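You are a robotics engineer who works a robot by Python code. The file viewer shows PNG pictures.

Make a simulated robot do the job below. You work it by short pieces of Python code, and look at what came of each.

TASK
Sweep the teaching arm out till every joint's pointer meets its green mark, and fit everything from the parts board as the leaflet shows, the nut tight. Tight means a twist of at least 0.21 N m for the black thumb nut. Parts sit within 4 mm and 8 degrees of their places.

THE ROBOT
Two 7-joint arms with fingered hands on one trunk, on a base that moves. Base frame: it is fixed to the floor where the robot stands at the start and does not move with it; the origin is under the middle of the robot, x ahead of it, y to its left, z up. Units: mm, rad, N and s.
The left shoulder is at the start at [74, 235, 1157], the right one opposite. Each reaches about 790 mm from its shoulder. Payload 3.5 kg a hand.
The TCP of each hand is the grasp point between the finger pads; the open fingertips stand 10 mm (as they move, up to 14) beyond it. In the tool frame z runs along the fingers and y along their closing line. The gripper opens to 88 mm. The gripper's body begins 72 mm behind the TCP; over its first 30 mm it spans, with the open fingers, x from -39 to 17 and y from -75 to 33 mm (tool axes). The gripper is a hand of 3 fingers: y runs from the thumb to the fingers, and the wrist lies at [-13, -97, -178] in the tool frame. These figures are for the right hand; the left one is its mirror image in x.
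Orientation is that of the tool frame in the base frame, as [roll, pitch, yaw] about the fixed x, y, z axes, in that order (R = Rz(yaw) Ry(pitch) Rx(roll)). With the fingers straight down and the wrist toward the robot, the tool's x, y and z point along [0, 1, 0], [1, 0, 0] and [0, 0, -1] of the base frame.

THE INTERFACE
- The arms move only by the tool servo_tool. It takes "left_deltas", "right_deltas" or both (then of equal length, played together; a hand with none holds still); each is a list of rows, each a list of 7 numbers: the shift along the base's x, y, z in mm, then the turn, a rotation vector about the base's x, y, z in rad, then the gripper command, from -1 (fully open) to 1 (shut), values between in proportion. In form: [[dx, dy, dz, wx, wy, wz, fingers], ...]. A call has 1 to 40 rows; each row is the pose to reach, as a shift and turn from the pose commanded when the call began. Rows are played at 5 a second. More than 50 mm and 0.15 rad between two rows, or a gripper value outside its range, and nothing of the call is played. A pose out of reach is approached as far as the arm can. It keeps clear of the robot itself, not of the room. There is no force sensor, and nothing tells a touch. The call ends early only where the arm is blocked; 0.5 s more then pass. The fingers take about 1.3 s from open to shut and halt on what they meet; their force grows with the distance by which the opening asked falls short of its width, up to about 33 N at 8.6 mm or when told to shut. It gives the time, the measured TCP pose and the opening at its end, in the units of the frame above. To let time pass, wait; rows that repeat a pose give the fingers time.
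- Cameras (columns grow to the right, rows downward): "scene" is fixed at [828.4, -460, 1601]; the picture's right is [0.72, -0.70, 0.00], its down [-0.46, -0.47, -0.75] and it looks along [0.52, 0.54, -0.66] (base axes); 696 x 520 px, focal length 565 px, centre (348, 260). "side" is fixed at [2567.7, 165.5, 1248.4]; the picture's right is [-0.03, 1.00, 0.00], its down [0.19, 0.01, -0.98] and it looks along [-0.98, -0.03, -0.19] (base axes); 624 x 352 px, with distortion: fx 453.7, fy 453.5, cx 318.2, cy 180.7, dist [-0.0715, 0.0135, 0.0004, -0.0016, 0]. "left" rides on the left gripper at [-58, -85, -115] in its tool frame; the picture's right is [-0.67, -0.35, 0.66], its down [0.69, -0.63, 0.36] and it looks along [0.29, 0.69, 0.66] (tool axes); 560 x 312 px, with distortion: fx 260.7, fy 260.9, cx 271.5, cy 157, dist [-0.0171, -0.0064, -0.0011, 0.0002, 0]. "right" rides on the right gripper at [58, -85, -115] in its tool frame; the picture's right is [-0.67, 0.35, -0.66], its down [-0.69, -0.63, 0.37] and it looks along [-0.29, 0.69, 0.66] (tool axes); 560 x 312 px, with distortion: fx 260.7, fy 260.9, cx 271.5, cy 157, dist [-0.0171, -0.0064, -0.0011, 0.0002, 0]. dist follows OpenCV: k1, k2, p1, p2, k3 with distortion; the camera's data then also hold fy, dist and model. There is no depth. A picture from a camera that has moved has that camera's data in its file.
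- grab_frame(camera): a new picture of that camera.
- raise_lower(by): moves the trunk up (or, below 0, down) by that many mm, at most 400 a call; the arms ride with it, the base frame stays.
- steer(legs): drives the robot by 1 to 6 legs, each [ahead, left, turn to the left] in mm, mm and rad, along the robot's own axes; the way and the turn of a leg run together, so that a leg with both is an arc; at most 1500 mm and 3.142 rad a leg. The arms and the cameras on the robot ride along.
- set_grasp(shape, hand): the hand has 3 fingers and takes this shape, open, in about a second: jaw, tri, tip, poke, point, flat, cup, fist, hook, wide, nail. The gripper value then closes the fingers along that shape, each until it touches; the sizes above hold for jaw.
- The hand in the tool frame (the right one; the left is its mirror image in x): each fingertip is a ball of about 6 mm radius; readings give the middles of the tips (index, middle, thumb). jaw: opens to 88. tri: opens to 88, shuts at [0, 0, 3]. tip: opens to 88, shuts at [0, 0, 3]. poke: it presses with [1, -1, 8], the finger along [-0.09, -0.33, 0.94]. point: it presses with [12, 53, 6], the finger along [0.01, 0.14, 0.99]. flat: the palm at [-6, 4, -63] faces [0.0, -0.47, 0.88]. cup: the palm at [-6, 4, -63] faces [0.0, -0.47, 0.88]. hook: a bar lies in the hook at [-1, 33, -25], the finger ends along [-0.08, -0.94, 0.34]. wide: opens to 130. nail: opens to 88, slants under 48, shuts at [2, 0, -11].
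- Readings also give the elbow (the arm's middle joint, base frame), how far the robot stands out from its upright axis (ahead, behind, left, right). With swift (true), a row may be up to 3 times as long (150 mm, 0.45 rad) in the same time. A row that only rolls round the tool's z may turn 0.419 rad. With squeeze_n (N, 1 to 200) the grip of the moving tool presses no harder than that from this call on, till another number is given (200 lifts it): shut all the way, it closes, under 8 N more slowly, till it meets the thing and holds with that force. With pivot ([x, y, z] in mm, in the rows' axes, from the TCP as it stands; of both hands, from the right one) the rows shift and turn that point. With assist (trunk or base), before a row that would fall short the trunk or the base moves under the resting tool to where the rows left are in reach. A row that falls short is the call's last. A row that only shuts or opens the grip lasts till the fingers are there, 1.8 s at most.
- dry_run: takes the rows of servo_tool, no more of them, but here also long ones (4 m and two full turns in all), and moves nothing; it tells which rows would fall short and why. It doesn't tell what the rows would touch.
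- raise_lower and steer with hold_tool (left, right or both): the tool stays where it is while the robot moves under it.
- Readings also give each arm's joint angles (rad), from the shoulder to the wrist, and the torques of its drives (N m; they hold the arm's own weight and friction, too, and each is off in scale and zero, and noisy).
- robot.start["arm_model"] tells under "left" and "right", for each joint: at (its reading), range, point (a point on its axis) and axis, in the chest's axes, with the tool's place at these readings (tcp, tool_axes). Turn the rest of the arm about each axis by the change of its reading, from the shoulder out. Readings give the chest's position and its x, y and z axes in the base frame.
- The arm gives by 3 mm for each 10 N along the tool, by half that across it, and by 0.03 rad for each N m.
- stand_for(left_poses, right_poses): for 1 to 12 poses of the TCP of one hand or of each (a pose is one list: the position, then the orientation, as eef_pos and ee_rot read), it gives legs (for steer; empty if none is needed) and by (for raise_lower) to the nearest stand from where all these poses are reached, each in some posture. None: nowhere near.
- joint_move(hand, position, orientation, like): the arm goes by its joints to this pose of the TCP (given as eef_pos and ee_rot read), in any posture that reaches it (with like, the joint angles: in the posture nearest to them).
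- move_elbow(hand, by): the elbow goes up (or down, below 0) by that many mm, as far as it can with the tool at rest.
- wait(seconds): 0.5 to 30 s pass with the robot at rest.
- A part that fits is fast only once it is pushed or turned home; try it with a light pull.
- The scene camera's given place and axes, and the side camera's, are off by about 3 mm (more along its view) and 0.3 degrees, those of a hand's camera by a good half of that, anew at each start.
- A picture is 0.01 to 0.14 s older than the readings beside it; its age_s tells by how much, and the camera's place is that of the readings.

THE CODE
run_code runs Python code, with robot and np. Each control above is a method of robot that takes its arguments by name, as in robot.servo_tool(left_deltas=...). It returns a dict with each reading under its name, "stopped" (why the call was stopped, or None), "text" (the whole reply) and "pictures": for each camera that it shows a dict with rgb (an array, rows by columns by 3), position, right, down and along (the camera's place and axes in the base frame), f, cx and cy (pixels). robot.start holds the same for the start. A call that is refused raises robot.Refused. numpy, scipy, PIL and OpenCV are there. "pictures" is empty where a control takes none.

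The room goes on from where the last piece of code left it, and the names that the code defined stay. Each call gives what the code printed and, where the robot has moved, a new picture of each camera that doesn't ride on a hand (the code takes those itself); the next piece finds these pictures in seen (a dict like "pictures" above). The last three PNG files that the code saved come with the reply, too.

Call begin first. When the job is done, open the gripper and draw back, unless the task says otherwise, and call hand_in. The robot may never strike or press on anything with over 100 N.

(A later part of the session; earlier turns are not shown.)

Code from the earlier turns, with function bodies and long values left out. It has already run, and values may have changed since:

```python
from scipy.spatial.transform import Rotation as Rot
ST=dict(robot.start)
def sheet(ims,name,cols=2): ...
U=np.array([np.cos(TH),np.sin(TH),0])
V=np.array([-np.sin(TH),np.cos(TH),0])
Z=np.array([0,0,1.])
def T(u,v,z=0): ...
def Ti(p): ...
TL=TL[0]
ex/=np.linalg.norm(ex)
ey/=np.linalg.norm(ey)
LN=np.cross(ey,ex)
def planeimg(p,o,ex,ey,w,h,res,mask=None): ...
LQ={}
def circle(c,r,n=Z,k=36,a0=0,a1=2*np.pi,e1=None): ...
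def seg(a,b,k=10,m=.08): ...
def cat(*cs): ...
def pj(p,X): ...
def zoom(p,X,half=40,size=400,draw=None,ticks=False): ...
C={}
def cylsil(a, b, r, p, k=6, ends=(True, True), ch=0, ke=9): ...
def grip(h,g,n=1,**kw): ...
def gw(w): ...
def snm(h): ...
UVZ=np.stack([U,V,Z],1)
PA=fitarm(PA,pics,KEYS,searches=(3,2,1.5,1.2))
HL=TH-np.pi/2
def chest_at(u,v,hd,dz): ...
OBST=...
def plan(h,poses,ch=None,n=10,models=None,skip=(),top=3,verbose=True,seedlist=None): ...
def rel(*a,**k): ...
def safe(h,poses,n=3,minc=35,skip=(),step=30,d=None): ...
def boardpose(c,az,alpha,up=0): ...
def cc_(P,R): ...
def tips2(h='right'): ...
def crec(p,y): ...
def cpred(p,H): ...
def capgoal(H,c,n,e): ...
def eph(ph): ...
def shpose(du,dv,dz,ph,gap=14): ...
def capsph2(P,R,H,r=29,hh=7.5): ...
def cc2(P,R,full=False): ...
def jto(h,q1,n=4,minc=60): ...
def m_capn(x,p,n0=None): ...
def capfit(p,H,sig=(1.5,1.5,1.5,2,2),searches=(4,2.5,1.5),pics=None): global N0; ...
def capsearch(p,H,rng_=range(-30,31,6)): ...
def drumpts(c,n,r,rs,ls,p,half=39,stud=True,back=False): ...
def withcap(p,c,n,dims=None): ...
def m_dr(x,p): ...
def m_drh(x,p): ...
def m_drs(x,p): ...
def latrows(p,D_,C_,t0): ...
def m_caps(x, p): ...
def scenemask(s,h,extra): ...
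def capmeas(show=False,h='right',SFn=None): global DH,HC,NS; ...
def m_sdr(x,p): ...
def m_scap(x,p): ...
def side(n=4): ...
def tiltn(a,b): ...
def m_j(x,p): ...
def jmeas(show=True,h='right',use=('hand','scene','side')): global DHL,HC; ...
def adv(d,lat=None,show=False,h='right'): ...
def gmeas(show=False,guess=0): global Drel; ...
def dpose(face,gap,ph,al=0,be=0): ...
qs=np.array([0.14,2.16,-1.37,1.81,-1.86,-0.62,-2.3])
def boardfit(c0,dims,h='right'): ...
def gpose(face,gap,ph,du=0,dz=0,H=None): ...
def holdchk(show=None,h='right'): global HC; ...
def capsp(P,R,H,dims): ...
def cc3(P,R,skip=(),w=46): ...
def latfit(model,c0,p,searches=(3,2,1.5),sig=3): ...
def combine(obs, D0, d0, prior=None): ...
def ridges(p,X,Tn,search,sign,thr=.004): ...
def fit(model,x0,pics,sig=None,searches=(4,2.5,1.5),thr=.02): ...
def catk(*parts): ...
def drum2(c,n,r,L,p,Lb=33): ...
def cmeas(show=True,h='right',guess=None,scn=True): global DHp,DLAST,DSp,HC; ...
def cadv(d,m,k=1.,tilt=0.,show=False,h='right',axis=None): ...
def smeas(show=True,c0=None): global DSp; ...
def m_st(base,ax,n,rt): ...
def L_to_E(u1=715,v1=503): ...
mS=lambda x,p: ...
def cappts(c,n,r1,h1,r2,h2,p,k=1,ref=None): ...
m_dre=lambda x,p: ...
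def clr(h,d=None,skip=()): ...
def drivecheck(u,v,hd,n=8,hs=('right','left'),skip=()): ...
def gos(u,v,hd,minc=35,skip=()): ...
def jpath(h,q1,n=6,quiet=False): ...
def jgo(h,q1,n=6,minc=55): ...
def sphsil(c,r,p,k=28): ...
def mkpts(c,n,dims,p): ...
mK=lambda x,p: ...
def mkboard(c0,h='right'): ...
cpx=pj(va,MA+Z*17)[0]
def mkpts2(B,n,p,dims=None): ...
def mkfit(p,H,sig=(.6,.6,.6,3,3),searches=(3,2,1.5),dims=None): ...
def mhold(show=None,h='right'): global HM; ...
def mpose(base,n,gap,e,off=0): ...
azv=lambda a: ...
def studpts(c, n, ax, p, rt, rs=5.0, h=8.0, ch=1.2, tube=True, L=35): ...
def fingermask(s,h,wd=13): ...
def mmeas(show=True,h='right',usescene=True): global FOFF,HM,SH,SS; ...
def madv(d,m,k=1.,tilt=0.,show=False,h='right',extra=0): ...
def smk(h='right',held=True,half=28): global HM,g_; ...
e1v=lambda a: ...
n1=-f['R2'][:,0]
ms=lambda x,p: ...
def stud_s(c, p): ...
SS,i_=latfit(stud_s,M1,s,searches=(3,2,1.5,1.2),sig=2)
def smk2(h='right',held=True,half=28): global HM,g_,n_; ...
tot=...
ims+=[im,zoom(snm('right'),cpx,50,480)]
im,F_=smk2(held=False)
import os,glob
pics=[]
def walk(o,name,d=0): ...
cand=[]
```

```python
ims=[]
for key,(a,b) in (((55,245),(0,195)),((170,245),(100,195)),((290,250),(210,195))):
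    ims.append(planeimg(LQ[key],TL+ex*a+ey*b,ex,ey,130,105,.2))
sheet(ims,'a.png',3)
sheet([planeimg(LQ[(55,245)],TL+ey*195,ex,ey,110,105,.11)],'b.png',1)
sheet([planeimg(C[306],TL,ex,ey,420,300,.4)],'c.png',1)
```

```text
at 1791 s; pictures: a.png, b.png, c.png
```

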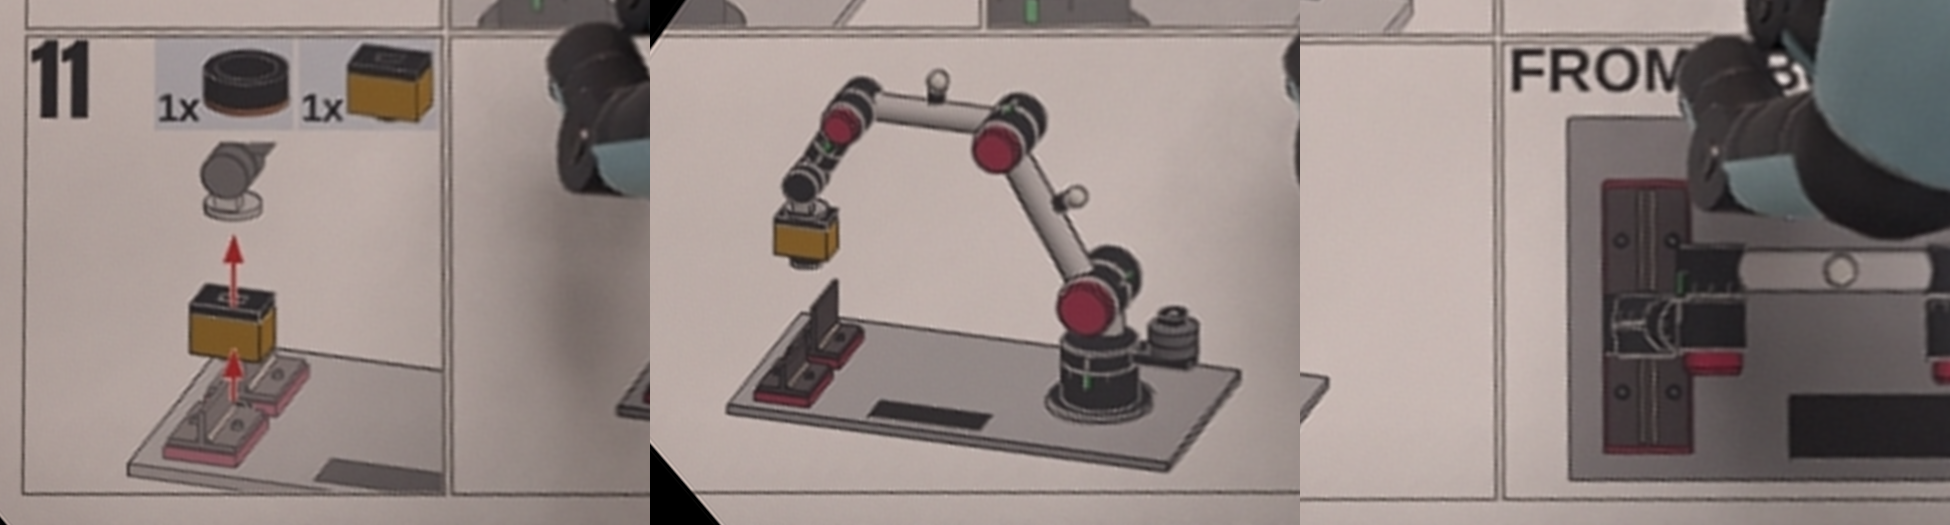

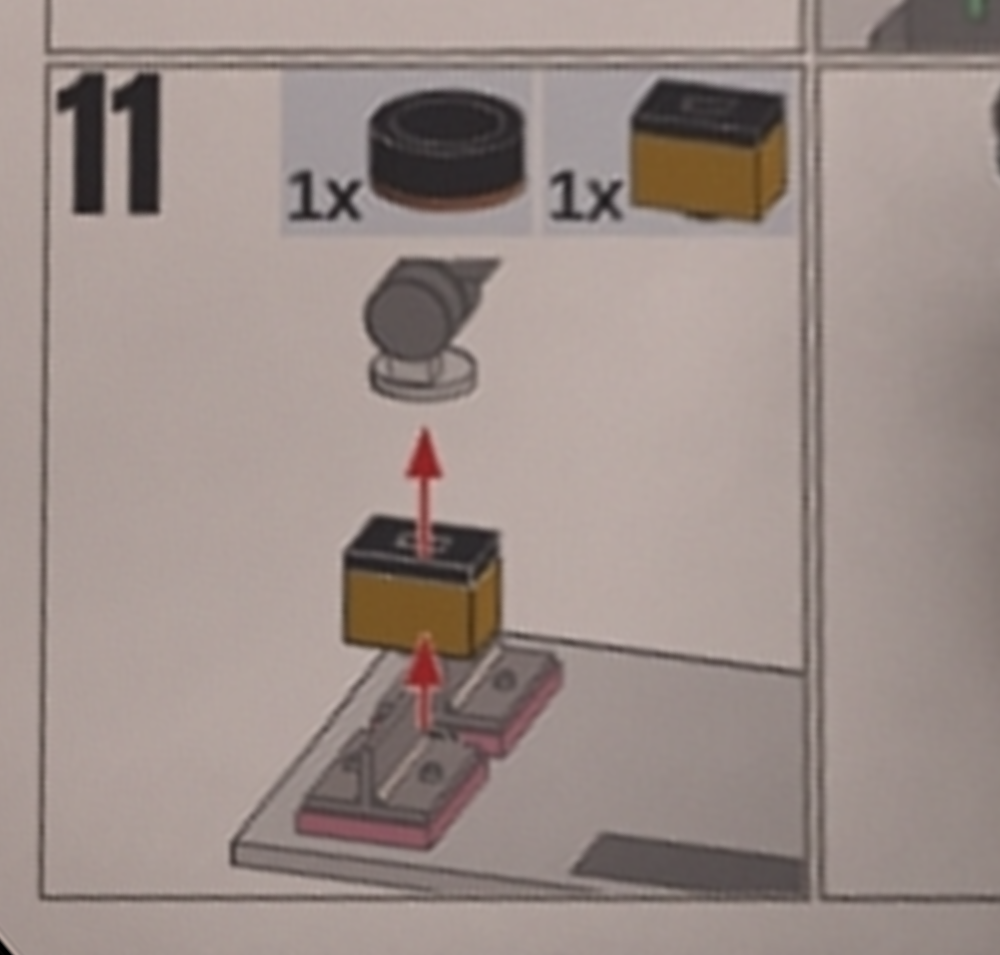

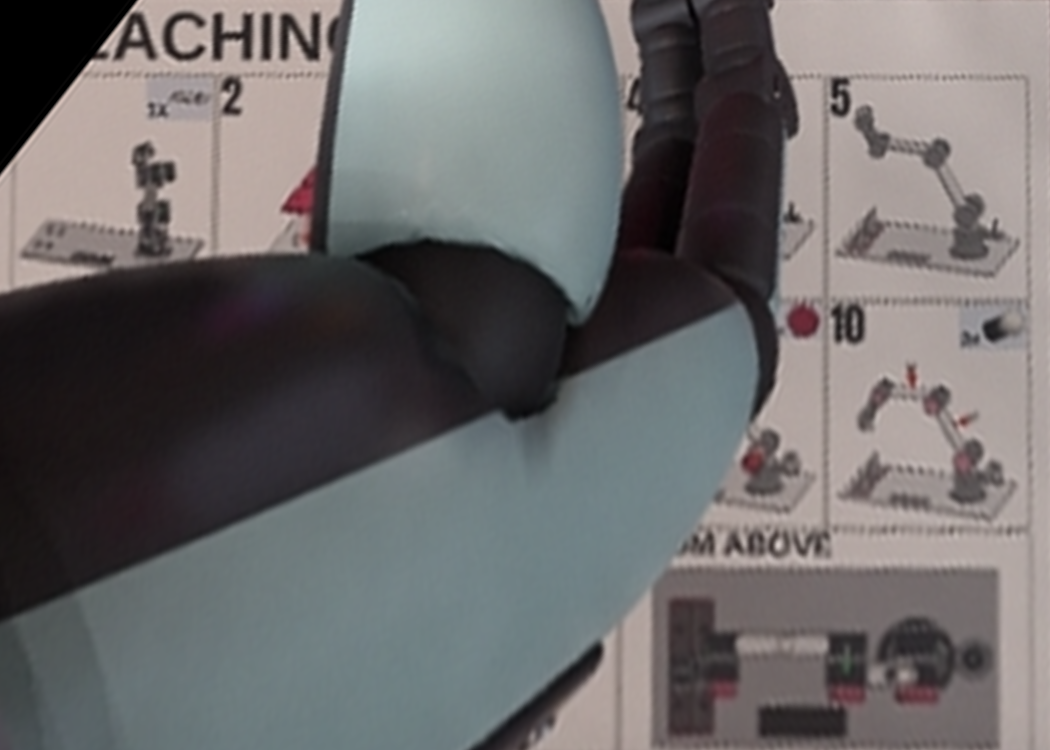

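```python
L_to_E()
LC=T(-106.8,180.9,895.2);SC=T(-229,332,895.2)
for u0,v0 in ((480,403),(500,403),(520,403)):
    print(u0,v0);plan('right',[boardpose(LC,90,0,170),boardpose(LC,90,0,75),boardpose(LC,90,0,8),boardpose(LC,90,0,120),boardpose(SC,85,0,120),boardpose(SC,85,0,60)],chest_at(u0,v0,HL,200),models=[PA]*6,top=1,skip=['lenscap','scanner'],seedlist=[qs])
r=plan('right',[boardpose(LC,90,0,170)],chest_at(500,403,HL,200),models=[PA],top=1,seedlist=[qs]);QP=r[0][2]
jgo('right',QP,n=6)
gos(500,403,HL)
grip('right',gw(50),n=2)
views=[]
for c,az,up in ((LC+U*-30+V*50,90,90),(LC,90,45),(SC+U*20+V*-10,85,130),(SC+U*-15+V*30,85,110),(SC+U*0,85,85)):
    safe('right',[boardpose(c,az,0,up)],n=2,minc=20);views.append(snm('right'))
sheet([v['rgb'] for v in views],'a.png',2)
```

```text
drive clearance (96, 'leaflet', 'tip')
base [446.3, 855.4, 0.501] T [-833.  1330.8    0. ] None t 1793.8
drive clearance (98, 'leaflet', 'tip')
base [1445.4, 1385.7, 0.48] T [ 298.1 1322.     0. ] None t 1800.1
base [1810.6, 1594.9, 0.504] T [ 718.8 1332.4    0. ] None t 1803.4
base [1815.8, 1595.5, -1.077] T [ 723.7 1330.4    0. ] None t 1807.9
drive clearance (162, 'leaflet', 'finger')
base [2201.7, 869.3, -1.067] T [717.7 508.1   0. ] None t 1812.6
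480 403
  margin 0.22 (37, 'rails1', 'knuckle') [0.19, 2.24, -1.41, 1.94, -1.79, -0.59, -2.4] -> [0.0, 1.7, -1.74, 1.17, -1.56, -1.2, -2.14] elbowT [ -15.  338. 1507.]
500 403
  margin 0.35 (37, 'rails1', 'knuckle') [0.15, 2.21, -1.39, 1.86, -1.85, -0.64, -2.3] -> [-0.05, 1.65, -1.68, 1.03, -1.6, -1.23, -2.03] elbowT [   1.  335. 1500.]
520 403
  margin 0.38 (37, 'rails1', 'knuckle') [0.11, 2.19, -1.37, 1.77, -1.91, -0.68, -2.2] -> [-0.08, 1.58, -1.63, 0.86, -1.65, -1.27, -1.91] elbowT [  17.  332. 1493.]
  margin 0.35 (195, 'lenscap', 'knuckle') [0.15, 2.21, -1.39, 1.86, -1.85, -0.64, -2.3] -> [0.15, 2.21, -1.39, 1.86, -1.85, -0.64, -2.3] elbowT [   1.  335. 1500.]
joint path clearance (167, 'leaflet', 'finger')
right T [ 112.4  283.8 1108.1] rpy [3.003, -0.001, 0.504] w 37.8 stop None
[0.126, 2.225, -1.382, 1.864, -1.833, -0.661, -2.3] (241, 'table', 'tip')
drive clearance (187, 'lenscap', 'tip')
base [2063.3, 673.8, -1.08] T [503.  401.9   0. ] None t 1821.8
   [-122.0, 209.0, 1047.0] (131, 'scanner', 'tip') elb [-21.0, 389.0, 1473.0] mg 0.50
   [-136.0, 230.0, 988.0] (71, 'lenscap', 'tip') elb [-36.0, 384.0, 1426.0] mg 0.63
[0.047, 1.897, -1.421, 1.59, -1.901, -0.618, -2.368]
   [-122.0, 204.0, 966.0] (48, 'lenscap', 'tip') elb [-41.0, 382.0, 1409.0] mg 0.57
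   [-108.0, 182.0, 944.0] (27, 'lenscap', 'tip') elb [-44.0, 376.0, 1384.0] mg 0.47
[0.115, 1.749, -1.344, 1.569, -1.876, -0.394, -2.536]
   [-158.0, 253.0, 986.0] (51, 'scanner', 'tip') elb [-39.0, 387.0, 1419.0] mg 0.69
   [-209.0, 322.0, 1029.0] (61, 'leaflet', 'ring') elb [-33.0, 393.0, 1433.0] mg 0.65
[-0.136, 1.918, -1.524, 1.349, -1.805, -1.018, -2.077]
   [-227.0, 341.0, 1017.0] (40, 'leaflet', 'ring') elb [-40.0, 401.0, 1405.0] mg 0.73
   [-244.0, 362.0, 1008.0] (30, 'leaflet', 'ring') elb [-41.0, 410.0, 1384.0] mg 0.81
[-0.208, 1.751, -1.562, 1.049, -1.758, -1.208, -1.941]
   [-236.0, 347.0, 996.0] (33, 'leaflet', 'ring') elb [-43.0, 407.0, 1385.0] mg 0.82
   [-229.0, 332.0, 982.0] (23, 'scanner', 'tip') elb [-43.0, 400.0, 1377.0] mg 0.83
[-0.134, 1.737, -1.536, 1.124, -1.815, -1.054, -2.035]
at 1833 s; pictures: scene, side, a.png
```

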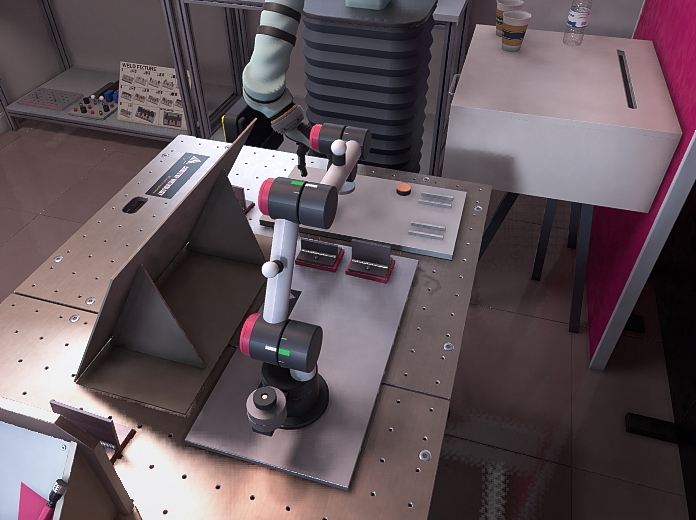

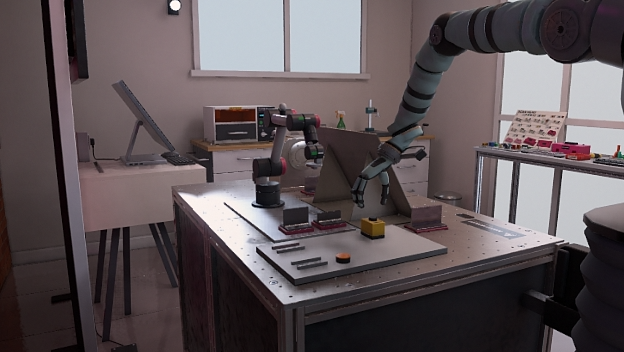

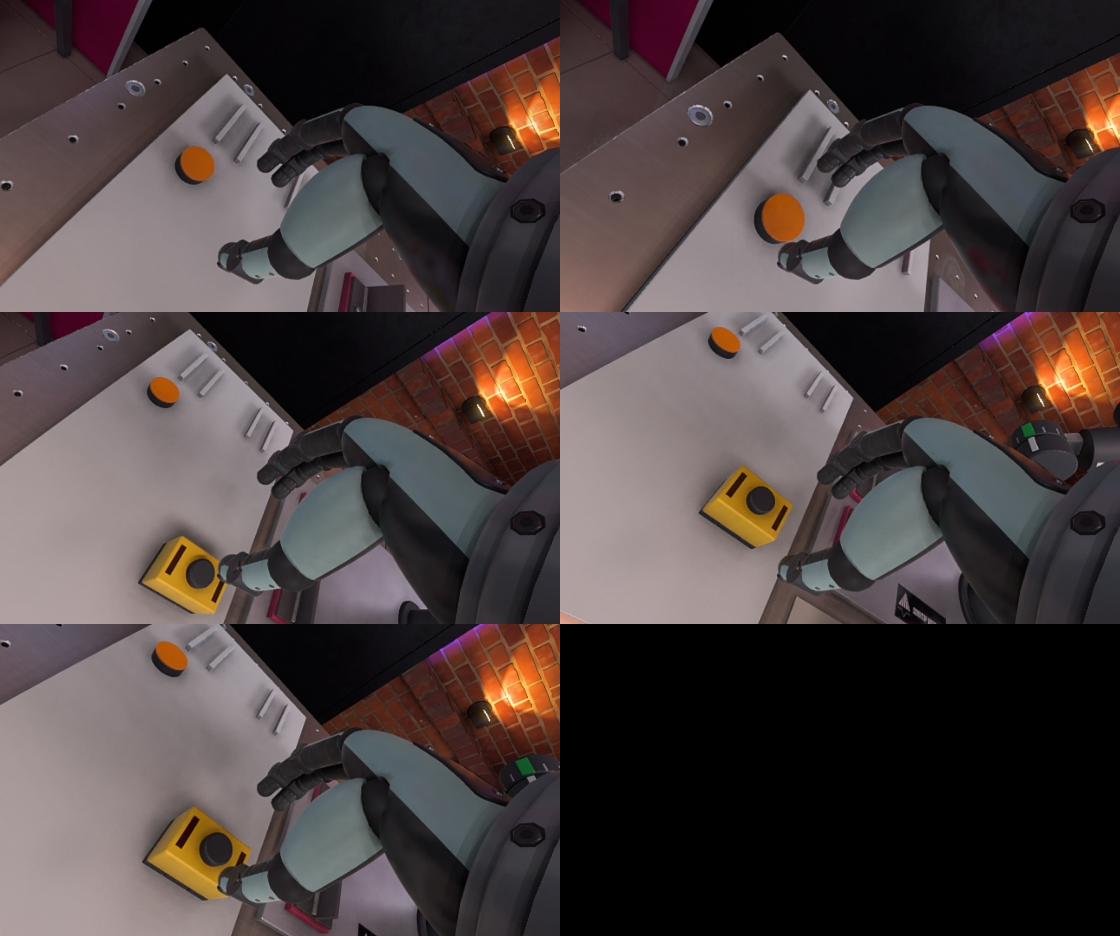

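```python
vsS=views
sd=side()
sheet([zoom(v,SC+Z*25,60,640,None,ticks=False) for v in views[2:]]+[zoom(views[0],LC+Z*7,35,640),zoom(views[1],LC+Z*7,40,640),zoom(sd,SC+Z*25,22,640)],'a.png',3)
```

```text
at 1833 s; pictures: a.png
```

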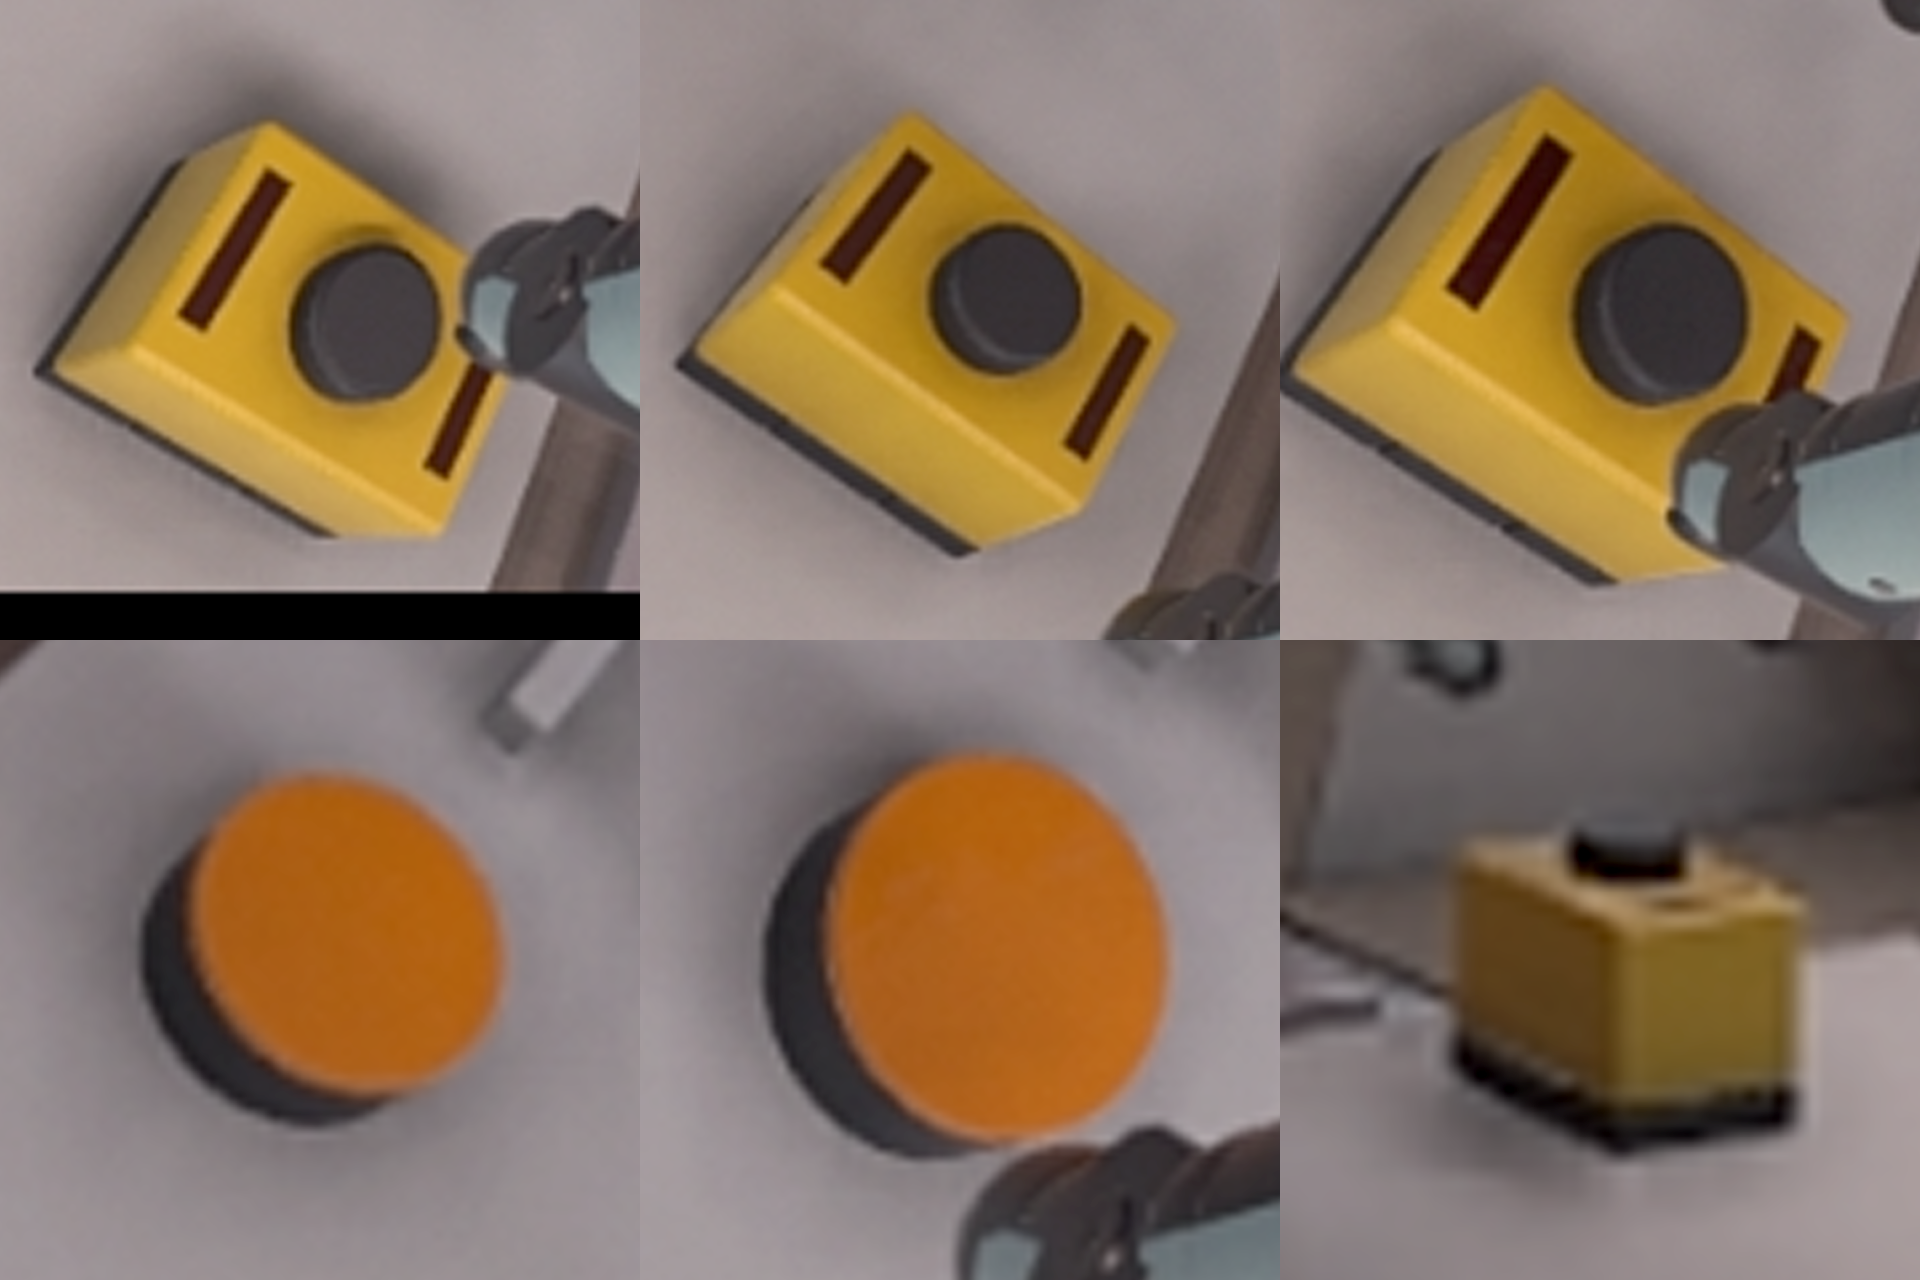

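```python
from scipy.spatial import ConvexHull
SD=dict(a=30,b=19,hb=8,H=44,c=1.5,rl=11,hl=9,sx=22,sw=2.5,sl=12)
def scverts(d):
    a,b,c,H,hb=d['a'],d['b'],d['c'],d['H'],d['hb'];V_=[]
    for sx in(1,-1):
        for sy in(1,-1):
            V_+=[(sx*a,sy*(b-c),hb+c),(sx*(a-c),sy*b,hb+c),(sx*a,sy*(b-c),H-c),(sx*(a-c),sy*b,H-c),(sx*(a-c),sy*(b-c),H)]
    return np.array(V_,float)
def hulledges(V_):
    hl=ConvexHull(V_);E={}
    for s,eq in zip(hl.simplices,hl.equations):
        for i,j in((0,1),(1,2),(0,2)): E.setdefault(tuple(sorted((s[i],s[j]))),[]).append(eq)
    return [(k,v) for k,v in E.items() if v[0][:3]@v[1][:3]<.999 and np.linalg.norm(V_[k[0]]-V_[k[1]])>10]
def scsegs(d,o,lens=True,capr=None):
    # o: camera in the scanner's frame. Returns a function of the dimensions that gives the segments that are seen
    V0=scverts(d);sel=[k for k,v in hulledges(V0) if (v[0][:3]@o+v[0][3]>0)!=(v[1][:3]@o+v[1][3]>0) and max(V0[k[0]][2],V0[k[1]][2])>d['hb']+5]
    Dn=np.linalg.norm(o);fx=[s for s in(1,-1) if (s*o[0]-d['a'])/Dn>.12];fy=[s for s in(1,-1) if (s*o[1]-d['b'])/Dn>.12];top=(o[2]-d['H'])/Dn>.15;bot=-o[2]/Dn>.08
    vs=[(sx,sy) for sx in(1,-1) for sy in(1,-1) if (sx*o[0]>d['a'])!=(sy*o[1]>d['b'])]
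    bx=[s for s in(1,-1) if (s*o[0]>d['a'])!=(o[2]<0)];by=[s for s in(1,-1) if (s*o[1]>d['b'])!=(o[2]<0)]
    def f(d):
        V_=scverts(d);a,b,hb,H=d['a'],d['b'],d['hb'],d['H'];S=[(V_[i],V_[j],10) for i,j in sel]
        for s in bx: S.append(((s*a,-b,0),(s*a,b,0),8))
        for s in by: S.append(((-a,s*b,0),(a,s*b,0),12))
        for s in fx: S.append(((s*a,-b+2,hb),(s*a,b-2,hb),8))
        for s in fy: S.append(((-a+2,s*b,hb),(a-2,s*b,hb),12))
        for sx,sy in vs: S.append(((sx*a,sy*b,0),(sx*a,sy*b,hb),3))
        if top:
            for s in(1,-1):
                x0,x1,l=s*d['sx']-d['sw'],s*d['sx']+d['sw'],d['sl'];S+=[((x0,-l,H),(x0,l,H),6),((x1,-l,H),(x1,l,H),6),((x0,l,H),(x1,l,H),2),((x0,-l,H),(x1,-l,H),2)]
        return S
    return f
def scmodel(c,R,d,p,lens=True):
    f_=scsegs(d,R.T@(p['position']-c))
    def pts(c,R,d):
        out=[seg(c+R@np.array(A,float),c+R@np.array(B,float),k,.12) for A,B,k in f_(d)]
        if lens: out.append(cylsil(c+R[:,2]*d['H'],c+R[:,2]*(d['H']+d['hl']),d['rl'],p,k=3,ch=1.,ke=16))
        return cat(*out)
    return pts
def scfit(c,R,d,pics,keys=(),sig=(3,3,3,2,2,2),searches=(4,2.5,1.5),lens=True,dsig=1.5):
    d=dict(d)
    for se in searches:
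        fs={id(p):scmodel(c,R,d,p,lens) for p in pics}
        def dec(y):
            dd=dict(d);dd.update(zip(keys,y[6:]));return c+UVZ@y[:3],Rot.from_rotvec(UVZ@y[3:6]/30).as_matrix()@R,dd
        y=fit(lambda y,p:fs[id(p)](*dec(y)),np.r_[np.zeros(6),[d[k] for k in keys]],pics,sig=list(sig)+[dsig]*len(keys),searches=(se,));c,R,d=dec(y)
    return c,R,d
def scdraw(c,R,d,p,lens=True): return scmodel(c,R,d,p,lens)(c,R,d)[0]
c,R,d=scfit(T(-229,332,895.2),UVZ.copy(),SD,vsS[2:],sig=(4,4,.02,.01,.01,3),searches=(8,6,4))
c,R,d=scfit(c,R,d,vsS[2:],keys=list(SD),sig=(4,4,.02,.01,.01,3),searches=(5,4,3,2,1.5,1.2));print(Ti(c),'yaw',np.degrees(np.arctan2(R[:,0]@V,R[:,0]@U)),{k:round(v,2) for k,v in d.items()},fit.info)
SCc,SCR,SD=c,R,d
mL=lambda x,p:cat(cylsil(T(x[0],x[1],895.2),T(x[0],x[1],895.2+x[3]),x[2],p,k=4,ke=20),circle(T(x[0],x[1],895.2+x[4]),x[2],Z,14,-1.3,1.4,(p['position']-T(x[0],x[1],0))*[1,1,0]))
xL=fit(mL,[-106.8,180.9,16,13.5,11.5],vsS,sig=[3,3,1,1,1],searches=(4,3,2,1.5));print(xL,fit.info)
sheet([zoom(v,SC+Z*25,60,640,scdraw(c,R,d,v)) for v in vsS[2:]]+[zoom(v,LC+Z*7,40,640,mL(xL,v)[0]) for v in vsS[:2]]+[zoom(sd,SC+Z*25,22,640,scdraw(c,R,d,sd))],'a.png',3)
```

```text
[-229.5  333.6  889. ] yaw -1.1705664175169255 {'a': np.float64(27.94), 'b': np.float64(18.98), 'hb': np.float64(10.27), 'H': np.float64(45.08), 'c': np.float64(0.99), 'rl': np.float64(10.88), 'hl': np.float64(8.15), 'sx': np.float64(22.34), 'sw': np.float64(2.34), 'sl': np.float64(12.02)} n=385 med=0.23
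[-106.9  179.9   15.5   12.8   10.5] n=292 med=0.38
at 1833 s; pictures: a.png
```

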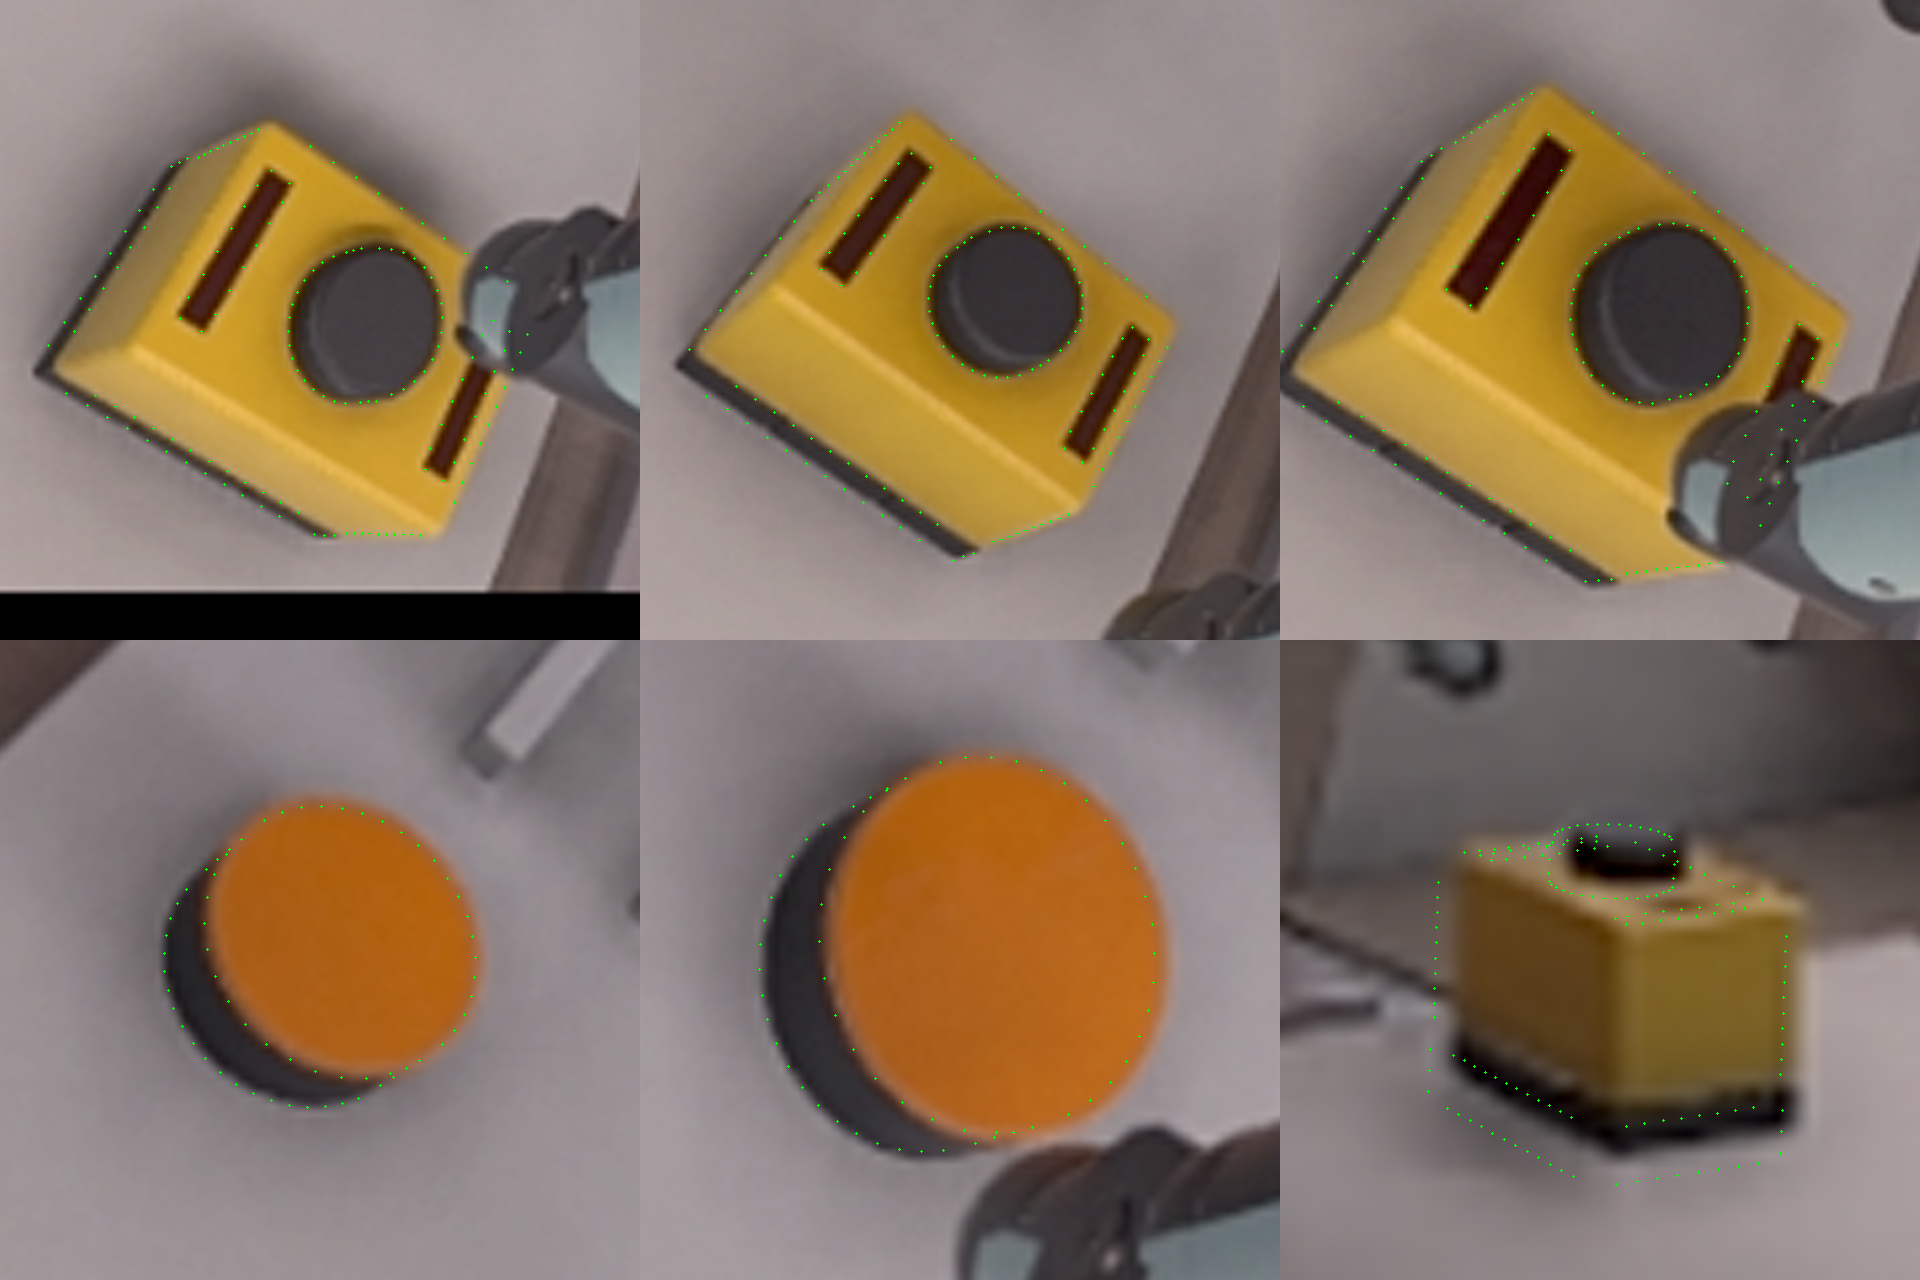

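```python
import inspect
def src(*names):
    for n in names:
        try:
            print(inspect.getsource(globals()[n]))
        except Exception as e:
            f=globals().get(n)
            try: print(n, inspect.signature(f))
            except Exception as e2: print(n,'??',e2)
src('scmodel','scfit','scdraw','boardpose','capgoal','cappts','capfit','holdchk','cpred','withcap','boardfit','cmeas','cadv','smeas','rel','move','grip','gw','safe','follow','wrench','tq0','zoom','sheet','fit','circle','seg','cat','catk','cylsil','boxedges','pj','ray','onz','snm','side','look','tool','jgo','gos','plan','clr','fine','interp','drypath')
```

```text
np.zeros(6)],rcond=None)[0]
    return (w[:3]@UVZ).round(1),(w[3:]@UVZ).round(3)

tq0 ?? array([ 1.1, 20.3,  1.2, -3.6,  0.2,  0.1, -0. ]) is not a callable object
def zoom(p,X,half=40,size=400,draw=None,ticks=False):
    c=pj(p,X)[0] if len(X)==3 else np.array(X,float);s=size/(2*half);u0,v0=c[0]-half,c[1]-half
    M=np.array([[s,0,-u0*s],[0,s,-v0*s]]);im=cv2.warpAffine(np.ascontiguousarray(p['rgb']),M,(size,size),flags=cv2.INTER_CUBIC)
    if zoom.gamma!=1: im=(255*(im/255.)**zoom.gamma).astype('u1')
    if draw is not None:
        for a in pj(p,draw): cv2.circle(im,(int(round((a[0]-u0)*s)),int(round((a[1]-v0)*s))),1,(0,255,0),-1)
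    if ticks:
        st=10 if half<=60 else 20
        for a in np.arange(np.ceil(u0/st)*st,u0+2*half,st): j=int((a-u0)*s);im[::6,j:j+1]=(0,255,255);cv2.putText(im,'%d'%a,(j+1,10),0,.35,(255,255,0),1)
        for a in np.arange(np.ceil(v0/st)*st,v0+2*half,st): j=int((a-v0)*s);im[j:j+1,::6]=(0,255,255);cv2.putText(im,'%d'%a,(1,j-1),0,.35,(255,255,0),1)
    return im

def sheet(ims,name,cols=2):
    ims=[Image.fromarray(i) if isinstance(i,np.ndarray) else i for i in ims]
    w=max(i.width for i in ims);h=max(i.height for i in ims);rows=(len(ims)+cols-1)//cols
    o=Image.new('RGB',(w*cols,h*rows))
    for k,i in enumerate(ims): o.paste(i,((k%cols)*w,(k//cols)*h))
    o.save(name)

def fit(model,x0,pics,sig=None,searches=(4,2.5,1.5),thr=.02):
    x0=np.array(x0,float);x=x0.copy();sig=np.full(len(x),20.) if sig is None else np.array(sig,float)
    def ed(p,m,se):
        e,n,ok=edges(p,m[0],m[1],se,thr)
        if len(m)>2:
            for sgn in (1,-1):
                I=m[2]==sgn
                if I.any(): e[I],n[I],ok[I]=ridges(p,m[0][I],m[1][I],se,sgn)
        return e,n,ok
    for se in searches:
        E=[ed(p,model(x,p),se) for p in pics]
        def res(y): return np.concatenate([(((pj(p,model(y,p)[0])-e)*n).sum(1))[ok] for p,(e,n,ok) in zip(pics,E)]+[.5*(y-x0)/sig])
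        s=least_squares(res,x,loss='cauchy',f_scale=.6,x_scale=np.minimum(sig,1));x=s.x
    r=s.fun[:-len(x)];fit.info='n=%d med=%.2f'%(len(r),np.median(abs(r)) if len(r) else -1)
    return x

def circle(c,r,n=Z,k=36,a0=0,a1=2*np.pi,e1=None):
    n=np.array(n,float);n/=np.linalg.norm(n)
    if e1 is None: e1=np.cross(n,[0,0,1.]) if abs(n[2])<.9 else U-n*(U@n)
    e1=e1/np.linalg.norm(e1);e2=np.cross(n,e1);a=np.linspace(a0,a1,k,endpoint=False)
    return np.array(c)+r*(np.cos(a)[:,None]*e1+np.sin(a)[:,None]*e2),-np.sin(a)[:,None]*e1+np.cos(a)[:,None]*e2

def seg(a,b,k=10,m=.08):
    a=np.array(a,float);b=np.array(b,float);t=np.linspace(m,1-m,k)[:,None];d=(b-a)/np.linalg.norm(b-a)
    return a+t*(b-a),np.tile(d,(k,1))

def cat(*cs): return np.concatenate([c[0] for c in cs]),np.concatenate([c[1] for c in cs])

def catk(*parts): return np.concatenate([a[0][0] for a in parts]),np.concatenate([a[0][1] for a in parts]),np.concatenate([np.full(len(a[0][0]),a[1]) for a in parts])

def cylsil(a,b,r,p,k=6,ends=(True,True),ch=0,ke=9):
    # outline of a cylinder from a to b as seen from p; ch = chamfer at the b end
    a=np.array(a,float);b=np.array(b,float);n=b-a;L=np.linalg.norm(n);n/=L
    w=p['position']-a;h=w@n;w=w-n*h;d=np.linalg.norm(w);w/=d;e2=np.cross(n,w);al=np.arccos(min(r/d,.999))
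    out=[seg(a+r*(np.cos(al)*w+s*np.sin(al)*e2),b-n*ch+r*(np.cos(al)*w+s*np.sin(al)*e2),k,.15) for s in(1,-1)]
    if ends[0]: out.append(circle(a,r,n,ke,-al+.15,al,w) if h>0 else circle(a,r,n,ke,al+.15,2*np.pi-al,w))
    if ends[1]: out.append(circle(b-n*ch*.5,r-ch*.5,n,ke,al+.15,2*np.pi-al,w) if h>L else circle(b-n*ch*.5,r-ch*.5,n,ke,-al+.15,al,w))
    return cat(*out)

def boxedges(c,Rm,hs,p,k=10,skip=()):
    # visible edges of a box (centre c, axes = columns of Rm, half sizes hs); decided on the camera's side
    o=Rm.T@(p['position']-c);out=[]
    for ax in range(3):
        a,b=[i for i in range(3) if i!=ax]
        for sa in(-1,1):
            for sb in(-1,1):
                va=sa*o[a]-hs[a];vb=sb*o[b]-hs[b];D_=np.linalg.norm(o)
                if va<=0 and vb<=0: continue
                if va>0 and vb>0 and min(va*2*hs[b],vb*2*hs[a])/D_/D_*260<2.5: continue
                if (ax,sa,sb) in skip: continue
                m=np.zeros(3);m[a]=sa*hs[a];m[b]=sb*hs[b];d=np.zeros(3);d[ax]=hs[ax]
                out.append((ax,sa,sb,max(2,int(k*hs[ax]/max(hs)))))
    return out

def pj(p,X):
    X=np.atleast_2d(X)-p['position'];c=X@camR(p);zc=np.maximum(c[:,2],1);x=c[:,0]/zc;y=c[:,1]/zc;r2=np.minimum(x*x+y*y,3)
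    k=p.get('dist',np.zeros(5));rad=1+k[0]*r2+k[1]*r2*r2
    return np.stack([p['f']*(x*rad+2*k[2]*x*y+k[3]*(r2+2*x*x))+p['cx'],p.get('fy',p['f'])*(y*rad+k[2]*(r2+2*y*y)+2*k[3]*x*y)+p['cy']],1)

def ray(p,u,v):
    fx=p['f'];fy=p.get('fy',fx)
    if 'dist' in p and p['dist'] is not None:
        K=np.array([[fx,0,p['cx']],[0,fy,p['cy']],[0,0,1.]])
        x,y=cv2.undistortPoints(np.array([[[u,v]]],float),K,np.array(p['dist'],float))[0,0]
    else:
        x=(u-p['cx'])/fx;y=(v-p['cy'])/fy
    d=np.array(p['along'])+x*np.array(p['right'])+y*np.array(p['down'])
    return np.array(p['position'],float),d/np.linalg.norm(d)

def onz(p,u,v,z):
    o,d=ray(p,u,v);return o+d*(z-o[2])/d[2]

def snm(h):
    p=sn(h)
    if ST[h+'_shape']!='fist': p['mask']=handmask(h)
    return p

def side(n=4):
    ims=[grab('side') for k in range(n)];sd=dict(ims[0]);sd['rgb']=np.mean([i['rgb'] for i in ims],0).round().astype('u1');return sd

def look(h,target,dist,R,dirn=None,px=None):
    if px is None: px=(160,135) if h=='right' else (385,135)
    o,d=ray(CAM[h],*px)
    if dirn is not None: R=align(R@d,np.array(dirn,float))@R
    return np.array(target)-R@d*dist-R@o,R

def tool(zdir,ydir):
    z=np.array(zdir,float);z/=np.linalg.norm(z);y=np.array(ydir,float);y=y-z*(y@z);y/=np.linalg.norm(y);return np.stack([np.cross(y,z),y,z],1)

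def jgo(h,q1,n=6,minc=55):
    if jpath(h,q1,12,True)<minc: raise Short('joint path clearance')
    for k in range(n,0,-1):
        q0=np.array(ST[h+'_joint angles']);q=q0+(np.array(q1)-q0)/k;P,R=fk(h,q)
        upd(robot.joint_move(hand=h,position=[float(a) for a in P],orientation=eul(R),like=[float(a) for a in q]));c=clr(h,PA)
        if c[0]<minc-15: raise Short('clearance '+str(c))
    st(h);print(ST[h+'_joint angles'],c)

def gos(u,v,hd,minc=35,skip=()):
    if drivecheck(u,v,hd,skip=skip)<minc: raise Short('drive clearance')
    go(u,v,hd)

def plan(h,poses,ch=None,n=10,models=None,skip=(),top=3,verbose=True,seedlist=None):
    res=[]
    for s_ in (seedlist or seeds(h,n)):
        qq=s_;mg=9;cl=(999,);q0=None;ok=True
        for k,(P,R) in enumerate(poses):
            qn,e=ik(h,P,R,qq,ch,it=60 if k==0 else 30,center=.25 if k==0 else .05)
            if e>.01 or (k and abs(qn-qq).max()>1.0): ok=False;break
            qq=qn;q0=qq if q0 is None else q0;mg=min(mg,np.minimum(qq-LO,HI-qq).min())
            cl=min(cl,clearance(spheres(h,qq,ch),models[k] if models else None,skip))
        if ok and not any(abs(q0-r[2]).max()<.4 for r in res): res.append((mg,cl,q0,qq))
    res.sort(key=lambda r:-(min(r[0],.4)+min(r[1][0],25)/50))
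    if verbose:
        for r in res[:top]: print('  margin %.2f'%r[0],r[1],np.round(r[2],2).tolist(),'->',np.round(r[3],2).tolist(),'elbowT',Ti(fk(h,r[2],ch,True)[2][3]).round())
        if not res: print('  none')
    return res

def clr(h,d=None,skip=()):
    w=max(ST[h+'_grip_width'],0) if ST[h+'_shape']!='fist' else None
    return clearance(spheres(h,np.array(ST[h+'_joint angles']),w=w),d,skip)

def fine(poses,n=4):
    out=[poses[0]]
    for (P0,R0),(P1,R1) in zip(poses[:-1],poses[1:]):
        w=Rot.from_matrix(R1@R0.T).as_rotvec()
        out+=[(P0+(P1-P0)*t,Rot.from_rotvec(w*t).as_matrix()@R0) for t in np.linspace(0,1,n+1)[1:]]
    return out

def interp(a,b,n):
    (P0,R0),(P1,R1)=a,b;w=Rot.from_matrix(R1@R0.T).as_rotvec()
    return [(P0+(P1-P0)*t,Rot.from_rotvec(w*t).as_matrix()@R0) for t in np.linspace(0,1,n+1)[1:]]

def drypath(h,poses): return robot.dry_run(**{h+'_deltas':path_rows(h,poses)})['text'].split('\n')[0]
at 1833 s; pictures: none, as the robot has not moved
```

```python
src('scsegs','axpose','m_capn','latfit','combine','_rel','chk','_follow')
print(SD,Ti(SCc),SCR.T@UVZ)
print(len(vsS),[Ti(v['position']).round() for v in vsS])
print(LC, Ti(LC), Ti(SC))
```

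```text
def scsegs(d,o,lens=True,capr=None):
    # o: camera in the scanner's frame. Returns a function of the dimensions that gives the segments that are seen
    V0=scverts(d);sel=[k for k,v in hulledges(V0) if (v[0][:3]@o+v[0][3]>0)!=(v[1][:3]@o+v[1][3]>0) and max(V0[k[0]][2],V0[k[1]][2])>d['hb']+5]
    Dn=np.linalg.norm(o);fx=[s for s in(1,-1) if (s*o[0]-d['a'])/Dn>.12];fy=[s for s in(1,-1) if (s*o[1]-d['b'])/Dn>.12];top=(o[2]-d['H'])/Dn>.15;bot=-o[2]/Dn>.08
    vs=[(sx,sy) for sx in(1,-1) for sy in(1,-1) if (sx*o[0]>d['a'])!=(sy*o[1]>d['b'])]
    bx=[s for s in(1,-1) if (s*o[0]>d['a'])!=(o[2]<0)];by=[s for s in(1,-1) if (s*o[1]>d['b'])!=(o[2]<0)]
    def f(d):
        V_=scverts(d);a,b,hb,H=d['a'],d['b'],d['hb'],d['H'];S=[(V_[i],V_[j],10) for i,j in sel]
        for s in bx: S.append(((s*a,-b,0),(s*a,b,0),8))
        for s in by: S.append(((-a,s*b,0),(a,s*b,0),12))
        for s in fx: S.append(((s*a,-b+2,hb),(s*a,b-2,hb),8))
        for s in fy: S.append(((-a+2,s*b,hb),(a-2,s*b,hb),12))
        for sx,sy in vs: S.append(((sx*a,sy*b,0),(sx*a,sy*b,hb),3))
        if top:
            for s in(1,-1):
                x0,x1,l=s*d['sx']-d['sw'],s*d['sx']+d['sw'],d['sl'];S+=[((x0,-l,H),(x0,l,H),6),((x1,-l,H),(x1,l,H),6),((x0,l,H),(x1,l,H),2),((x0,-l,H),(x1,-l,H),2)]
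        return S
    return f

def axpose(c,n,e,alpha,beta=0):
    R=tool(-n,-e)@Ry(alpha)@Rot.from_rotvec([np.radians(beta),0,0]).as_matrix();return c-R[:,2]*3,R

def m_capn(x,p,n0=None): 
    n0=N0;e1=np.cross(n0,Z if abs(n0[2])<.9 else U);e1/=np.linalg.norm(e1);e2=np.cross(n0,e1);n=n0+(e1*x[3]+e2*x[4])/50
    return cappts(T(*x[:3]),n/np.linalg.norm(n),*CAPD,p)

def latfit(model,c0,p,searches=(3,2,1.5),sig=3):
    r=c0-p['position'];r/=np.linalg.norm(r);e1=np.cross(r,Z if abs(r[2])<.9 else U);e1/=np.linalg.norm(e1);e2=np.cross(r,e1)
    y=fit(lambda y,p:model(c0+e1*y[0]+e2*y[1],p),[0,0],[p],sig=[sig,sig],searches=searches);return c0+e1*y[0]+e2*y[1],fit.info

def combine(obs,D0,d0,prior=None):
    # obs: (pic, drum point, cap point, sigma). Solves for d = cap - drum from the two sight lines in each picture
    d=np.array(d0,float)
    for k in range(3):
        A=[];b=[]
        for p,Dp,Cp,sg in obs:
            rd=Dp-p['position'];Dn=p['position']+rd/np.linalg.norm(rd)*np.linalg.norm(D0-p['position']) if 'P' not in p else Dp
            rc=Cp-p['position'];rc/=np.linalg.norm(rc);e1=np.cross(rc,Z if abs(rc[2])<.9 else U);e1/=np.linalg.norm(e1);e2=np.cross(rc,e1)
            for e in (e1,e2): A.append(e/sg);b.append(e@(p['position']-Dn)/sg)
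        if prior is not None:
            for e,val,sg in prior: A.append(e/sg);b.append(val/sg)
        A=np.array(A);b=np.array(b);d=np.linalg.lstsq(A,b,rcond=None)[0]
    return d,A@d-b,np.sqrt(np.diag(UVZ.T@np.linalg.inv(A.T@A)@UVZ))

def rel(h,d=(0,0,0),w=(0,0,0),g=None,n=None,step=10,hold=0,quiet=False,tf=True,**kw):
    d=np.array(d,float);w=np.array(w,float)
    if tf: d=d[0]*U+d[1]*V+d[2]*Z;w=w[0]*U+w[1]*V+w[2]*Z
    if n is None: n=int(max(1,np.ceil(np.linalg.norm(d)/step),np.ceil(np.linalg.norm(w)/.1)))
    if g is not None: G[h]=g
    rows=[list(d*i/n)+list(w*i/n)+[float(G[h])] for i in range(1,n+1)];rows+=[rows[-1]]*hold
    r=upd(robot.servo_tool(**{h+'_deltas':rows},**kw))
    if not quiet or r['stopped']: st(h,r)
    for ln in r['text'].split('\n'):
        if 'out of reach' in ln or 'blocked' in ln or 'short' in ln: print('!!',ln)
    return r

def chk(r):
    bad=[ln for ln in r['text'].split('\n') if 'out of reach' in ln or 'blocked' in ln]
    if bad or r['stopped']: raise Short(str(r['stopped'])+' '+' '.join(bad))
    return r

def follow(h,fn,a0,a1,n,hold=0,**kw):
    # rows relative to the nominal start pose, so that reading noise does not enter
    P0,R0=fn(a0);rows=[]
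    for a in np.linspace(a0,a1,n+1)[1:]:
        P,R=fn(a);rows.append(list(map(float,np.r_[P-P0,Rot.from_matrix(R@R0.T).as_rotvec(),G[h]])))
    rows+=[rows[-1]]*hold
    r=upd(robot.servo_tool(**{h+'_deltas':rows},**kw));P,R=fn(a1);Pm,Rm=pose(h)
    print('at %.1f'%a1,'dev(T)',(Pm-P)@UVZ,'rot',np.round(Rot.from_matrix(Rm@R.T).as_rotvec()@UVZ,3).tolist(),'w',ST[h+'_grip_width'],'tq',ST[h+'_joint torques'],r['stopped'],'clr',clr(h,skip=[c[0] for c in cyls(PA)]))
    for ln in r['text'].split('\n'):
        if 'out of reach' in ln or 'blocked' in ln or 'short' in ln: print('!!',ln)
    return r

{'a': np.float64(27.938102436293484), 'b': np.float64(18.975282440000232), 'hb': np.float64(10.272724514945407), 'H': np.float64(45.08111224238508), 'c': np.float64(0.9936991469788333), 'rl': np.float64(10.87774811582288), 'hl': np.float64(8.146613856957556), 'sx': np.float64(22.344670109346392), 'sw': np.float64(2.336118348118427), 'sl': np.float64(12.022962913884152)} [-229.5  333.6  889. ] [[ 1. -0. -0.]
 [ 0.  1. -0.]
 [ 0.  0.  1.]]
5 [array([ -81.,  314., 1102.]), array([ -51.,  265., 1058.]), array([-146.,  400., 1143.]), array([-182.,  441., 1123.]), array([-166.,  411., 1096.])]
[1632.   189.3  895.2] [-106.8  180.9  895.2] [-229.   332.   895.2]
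at 1833 s; pictures: none, as the robot has not moved
```

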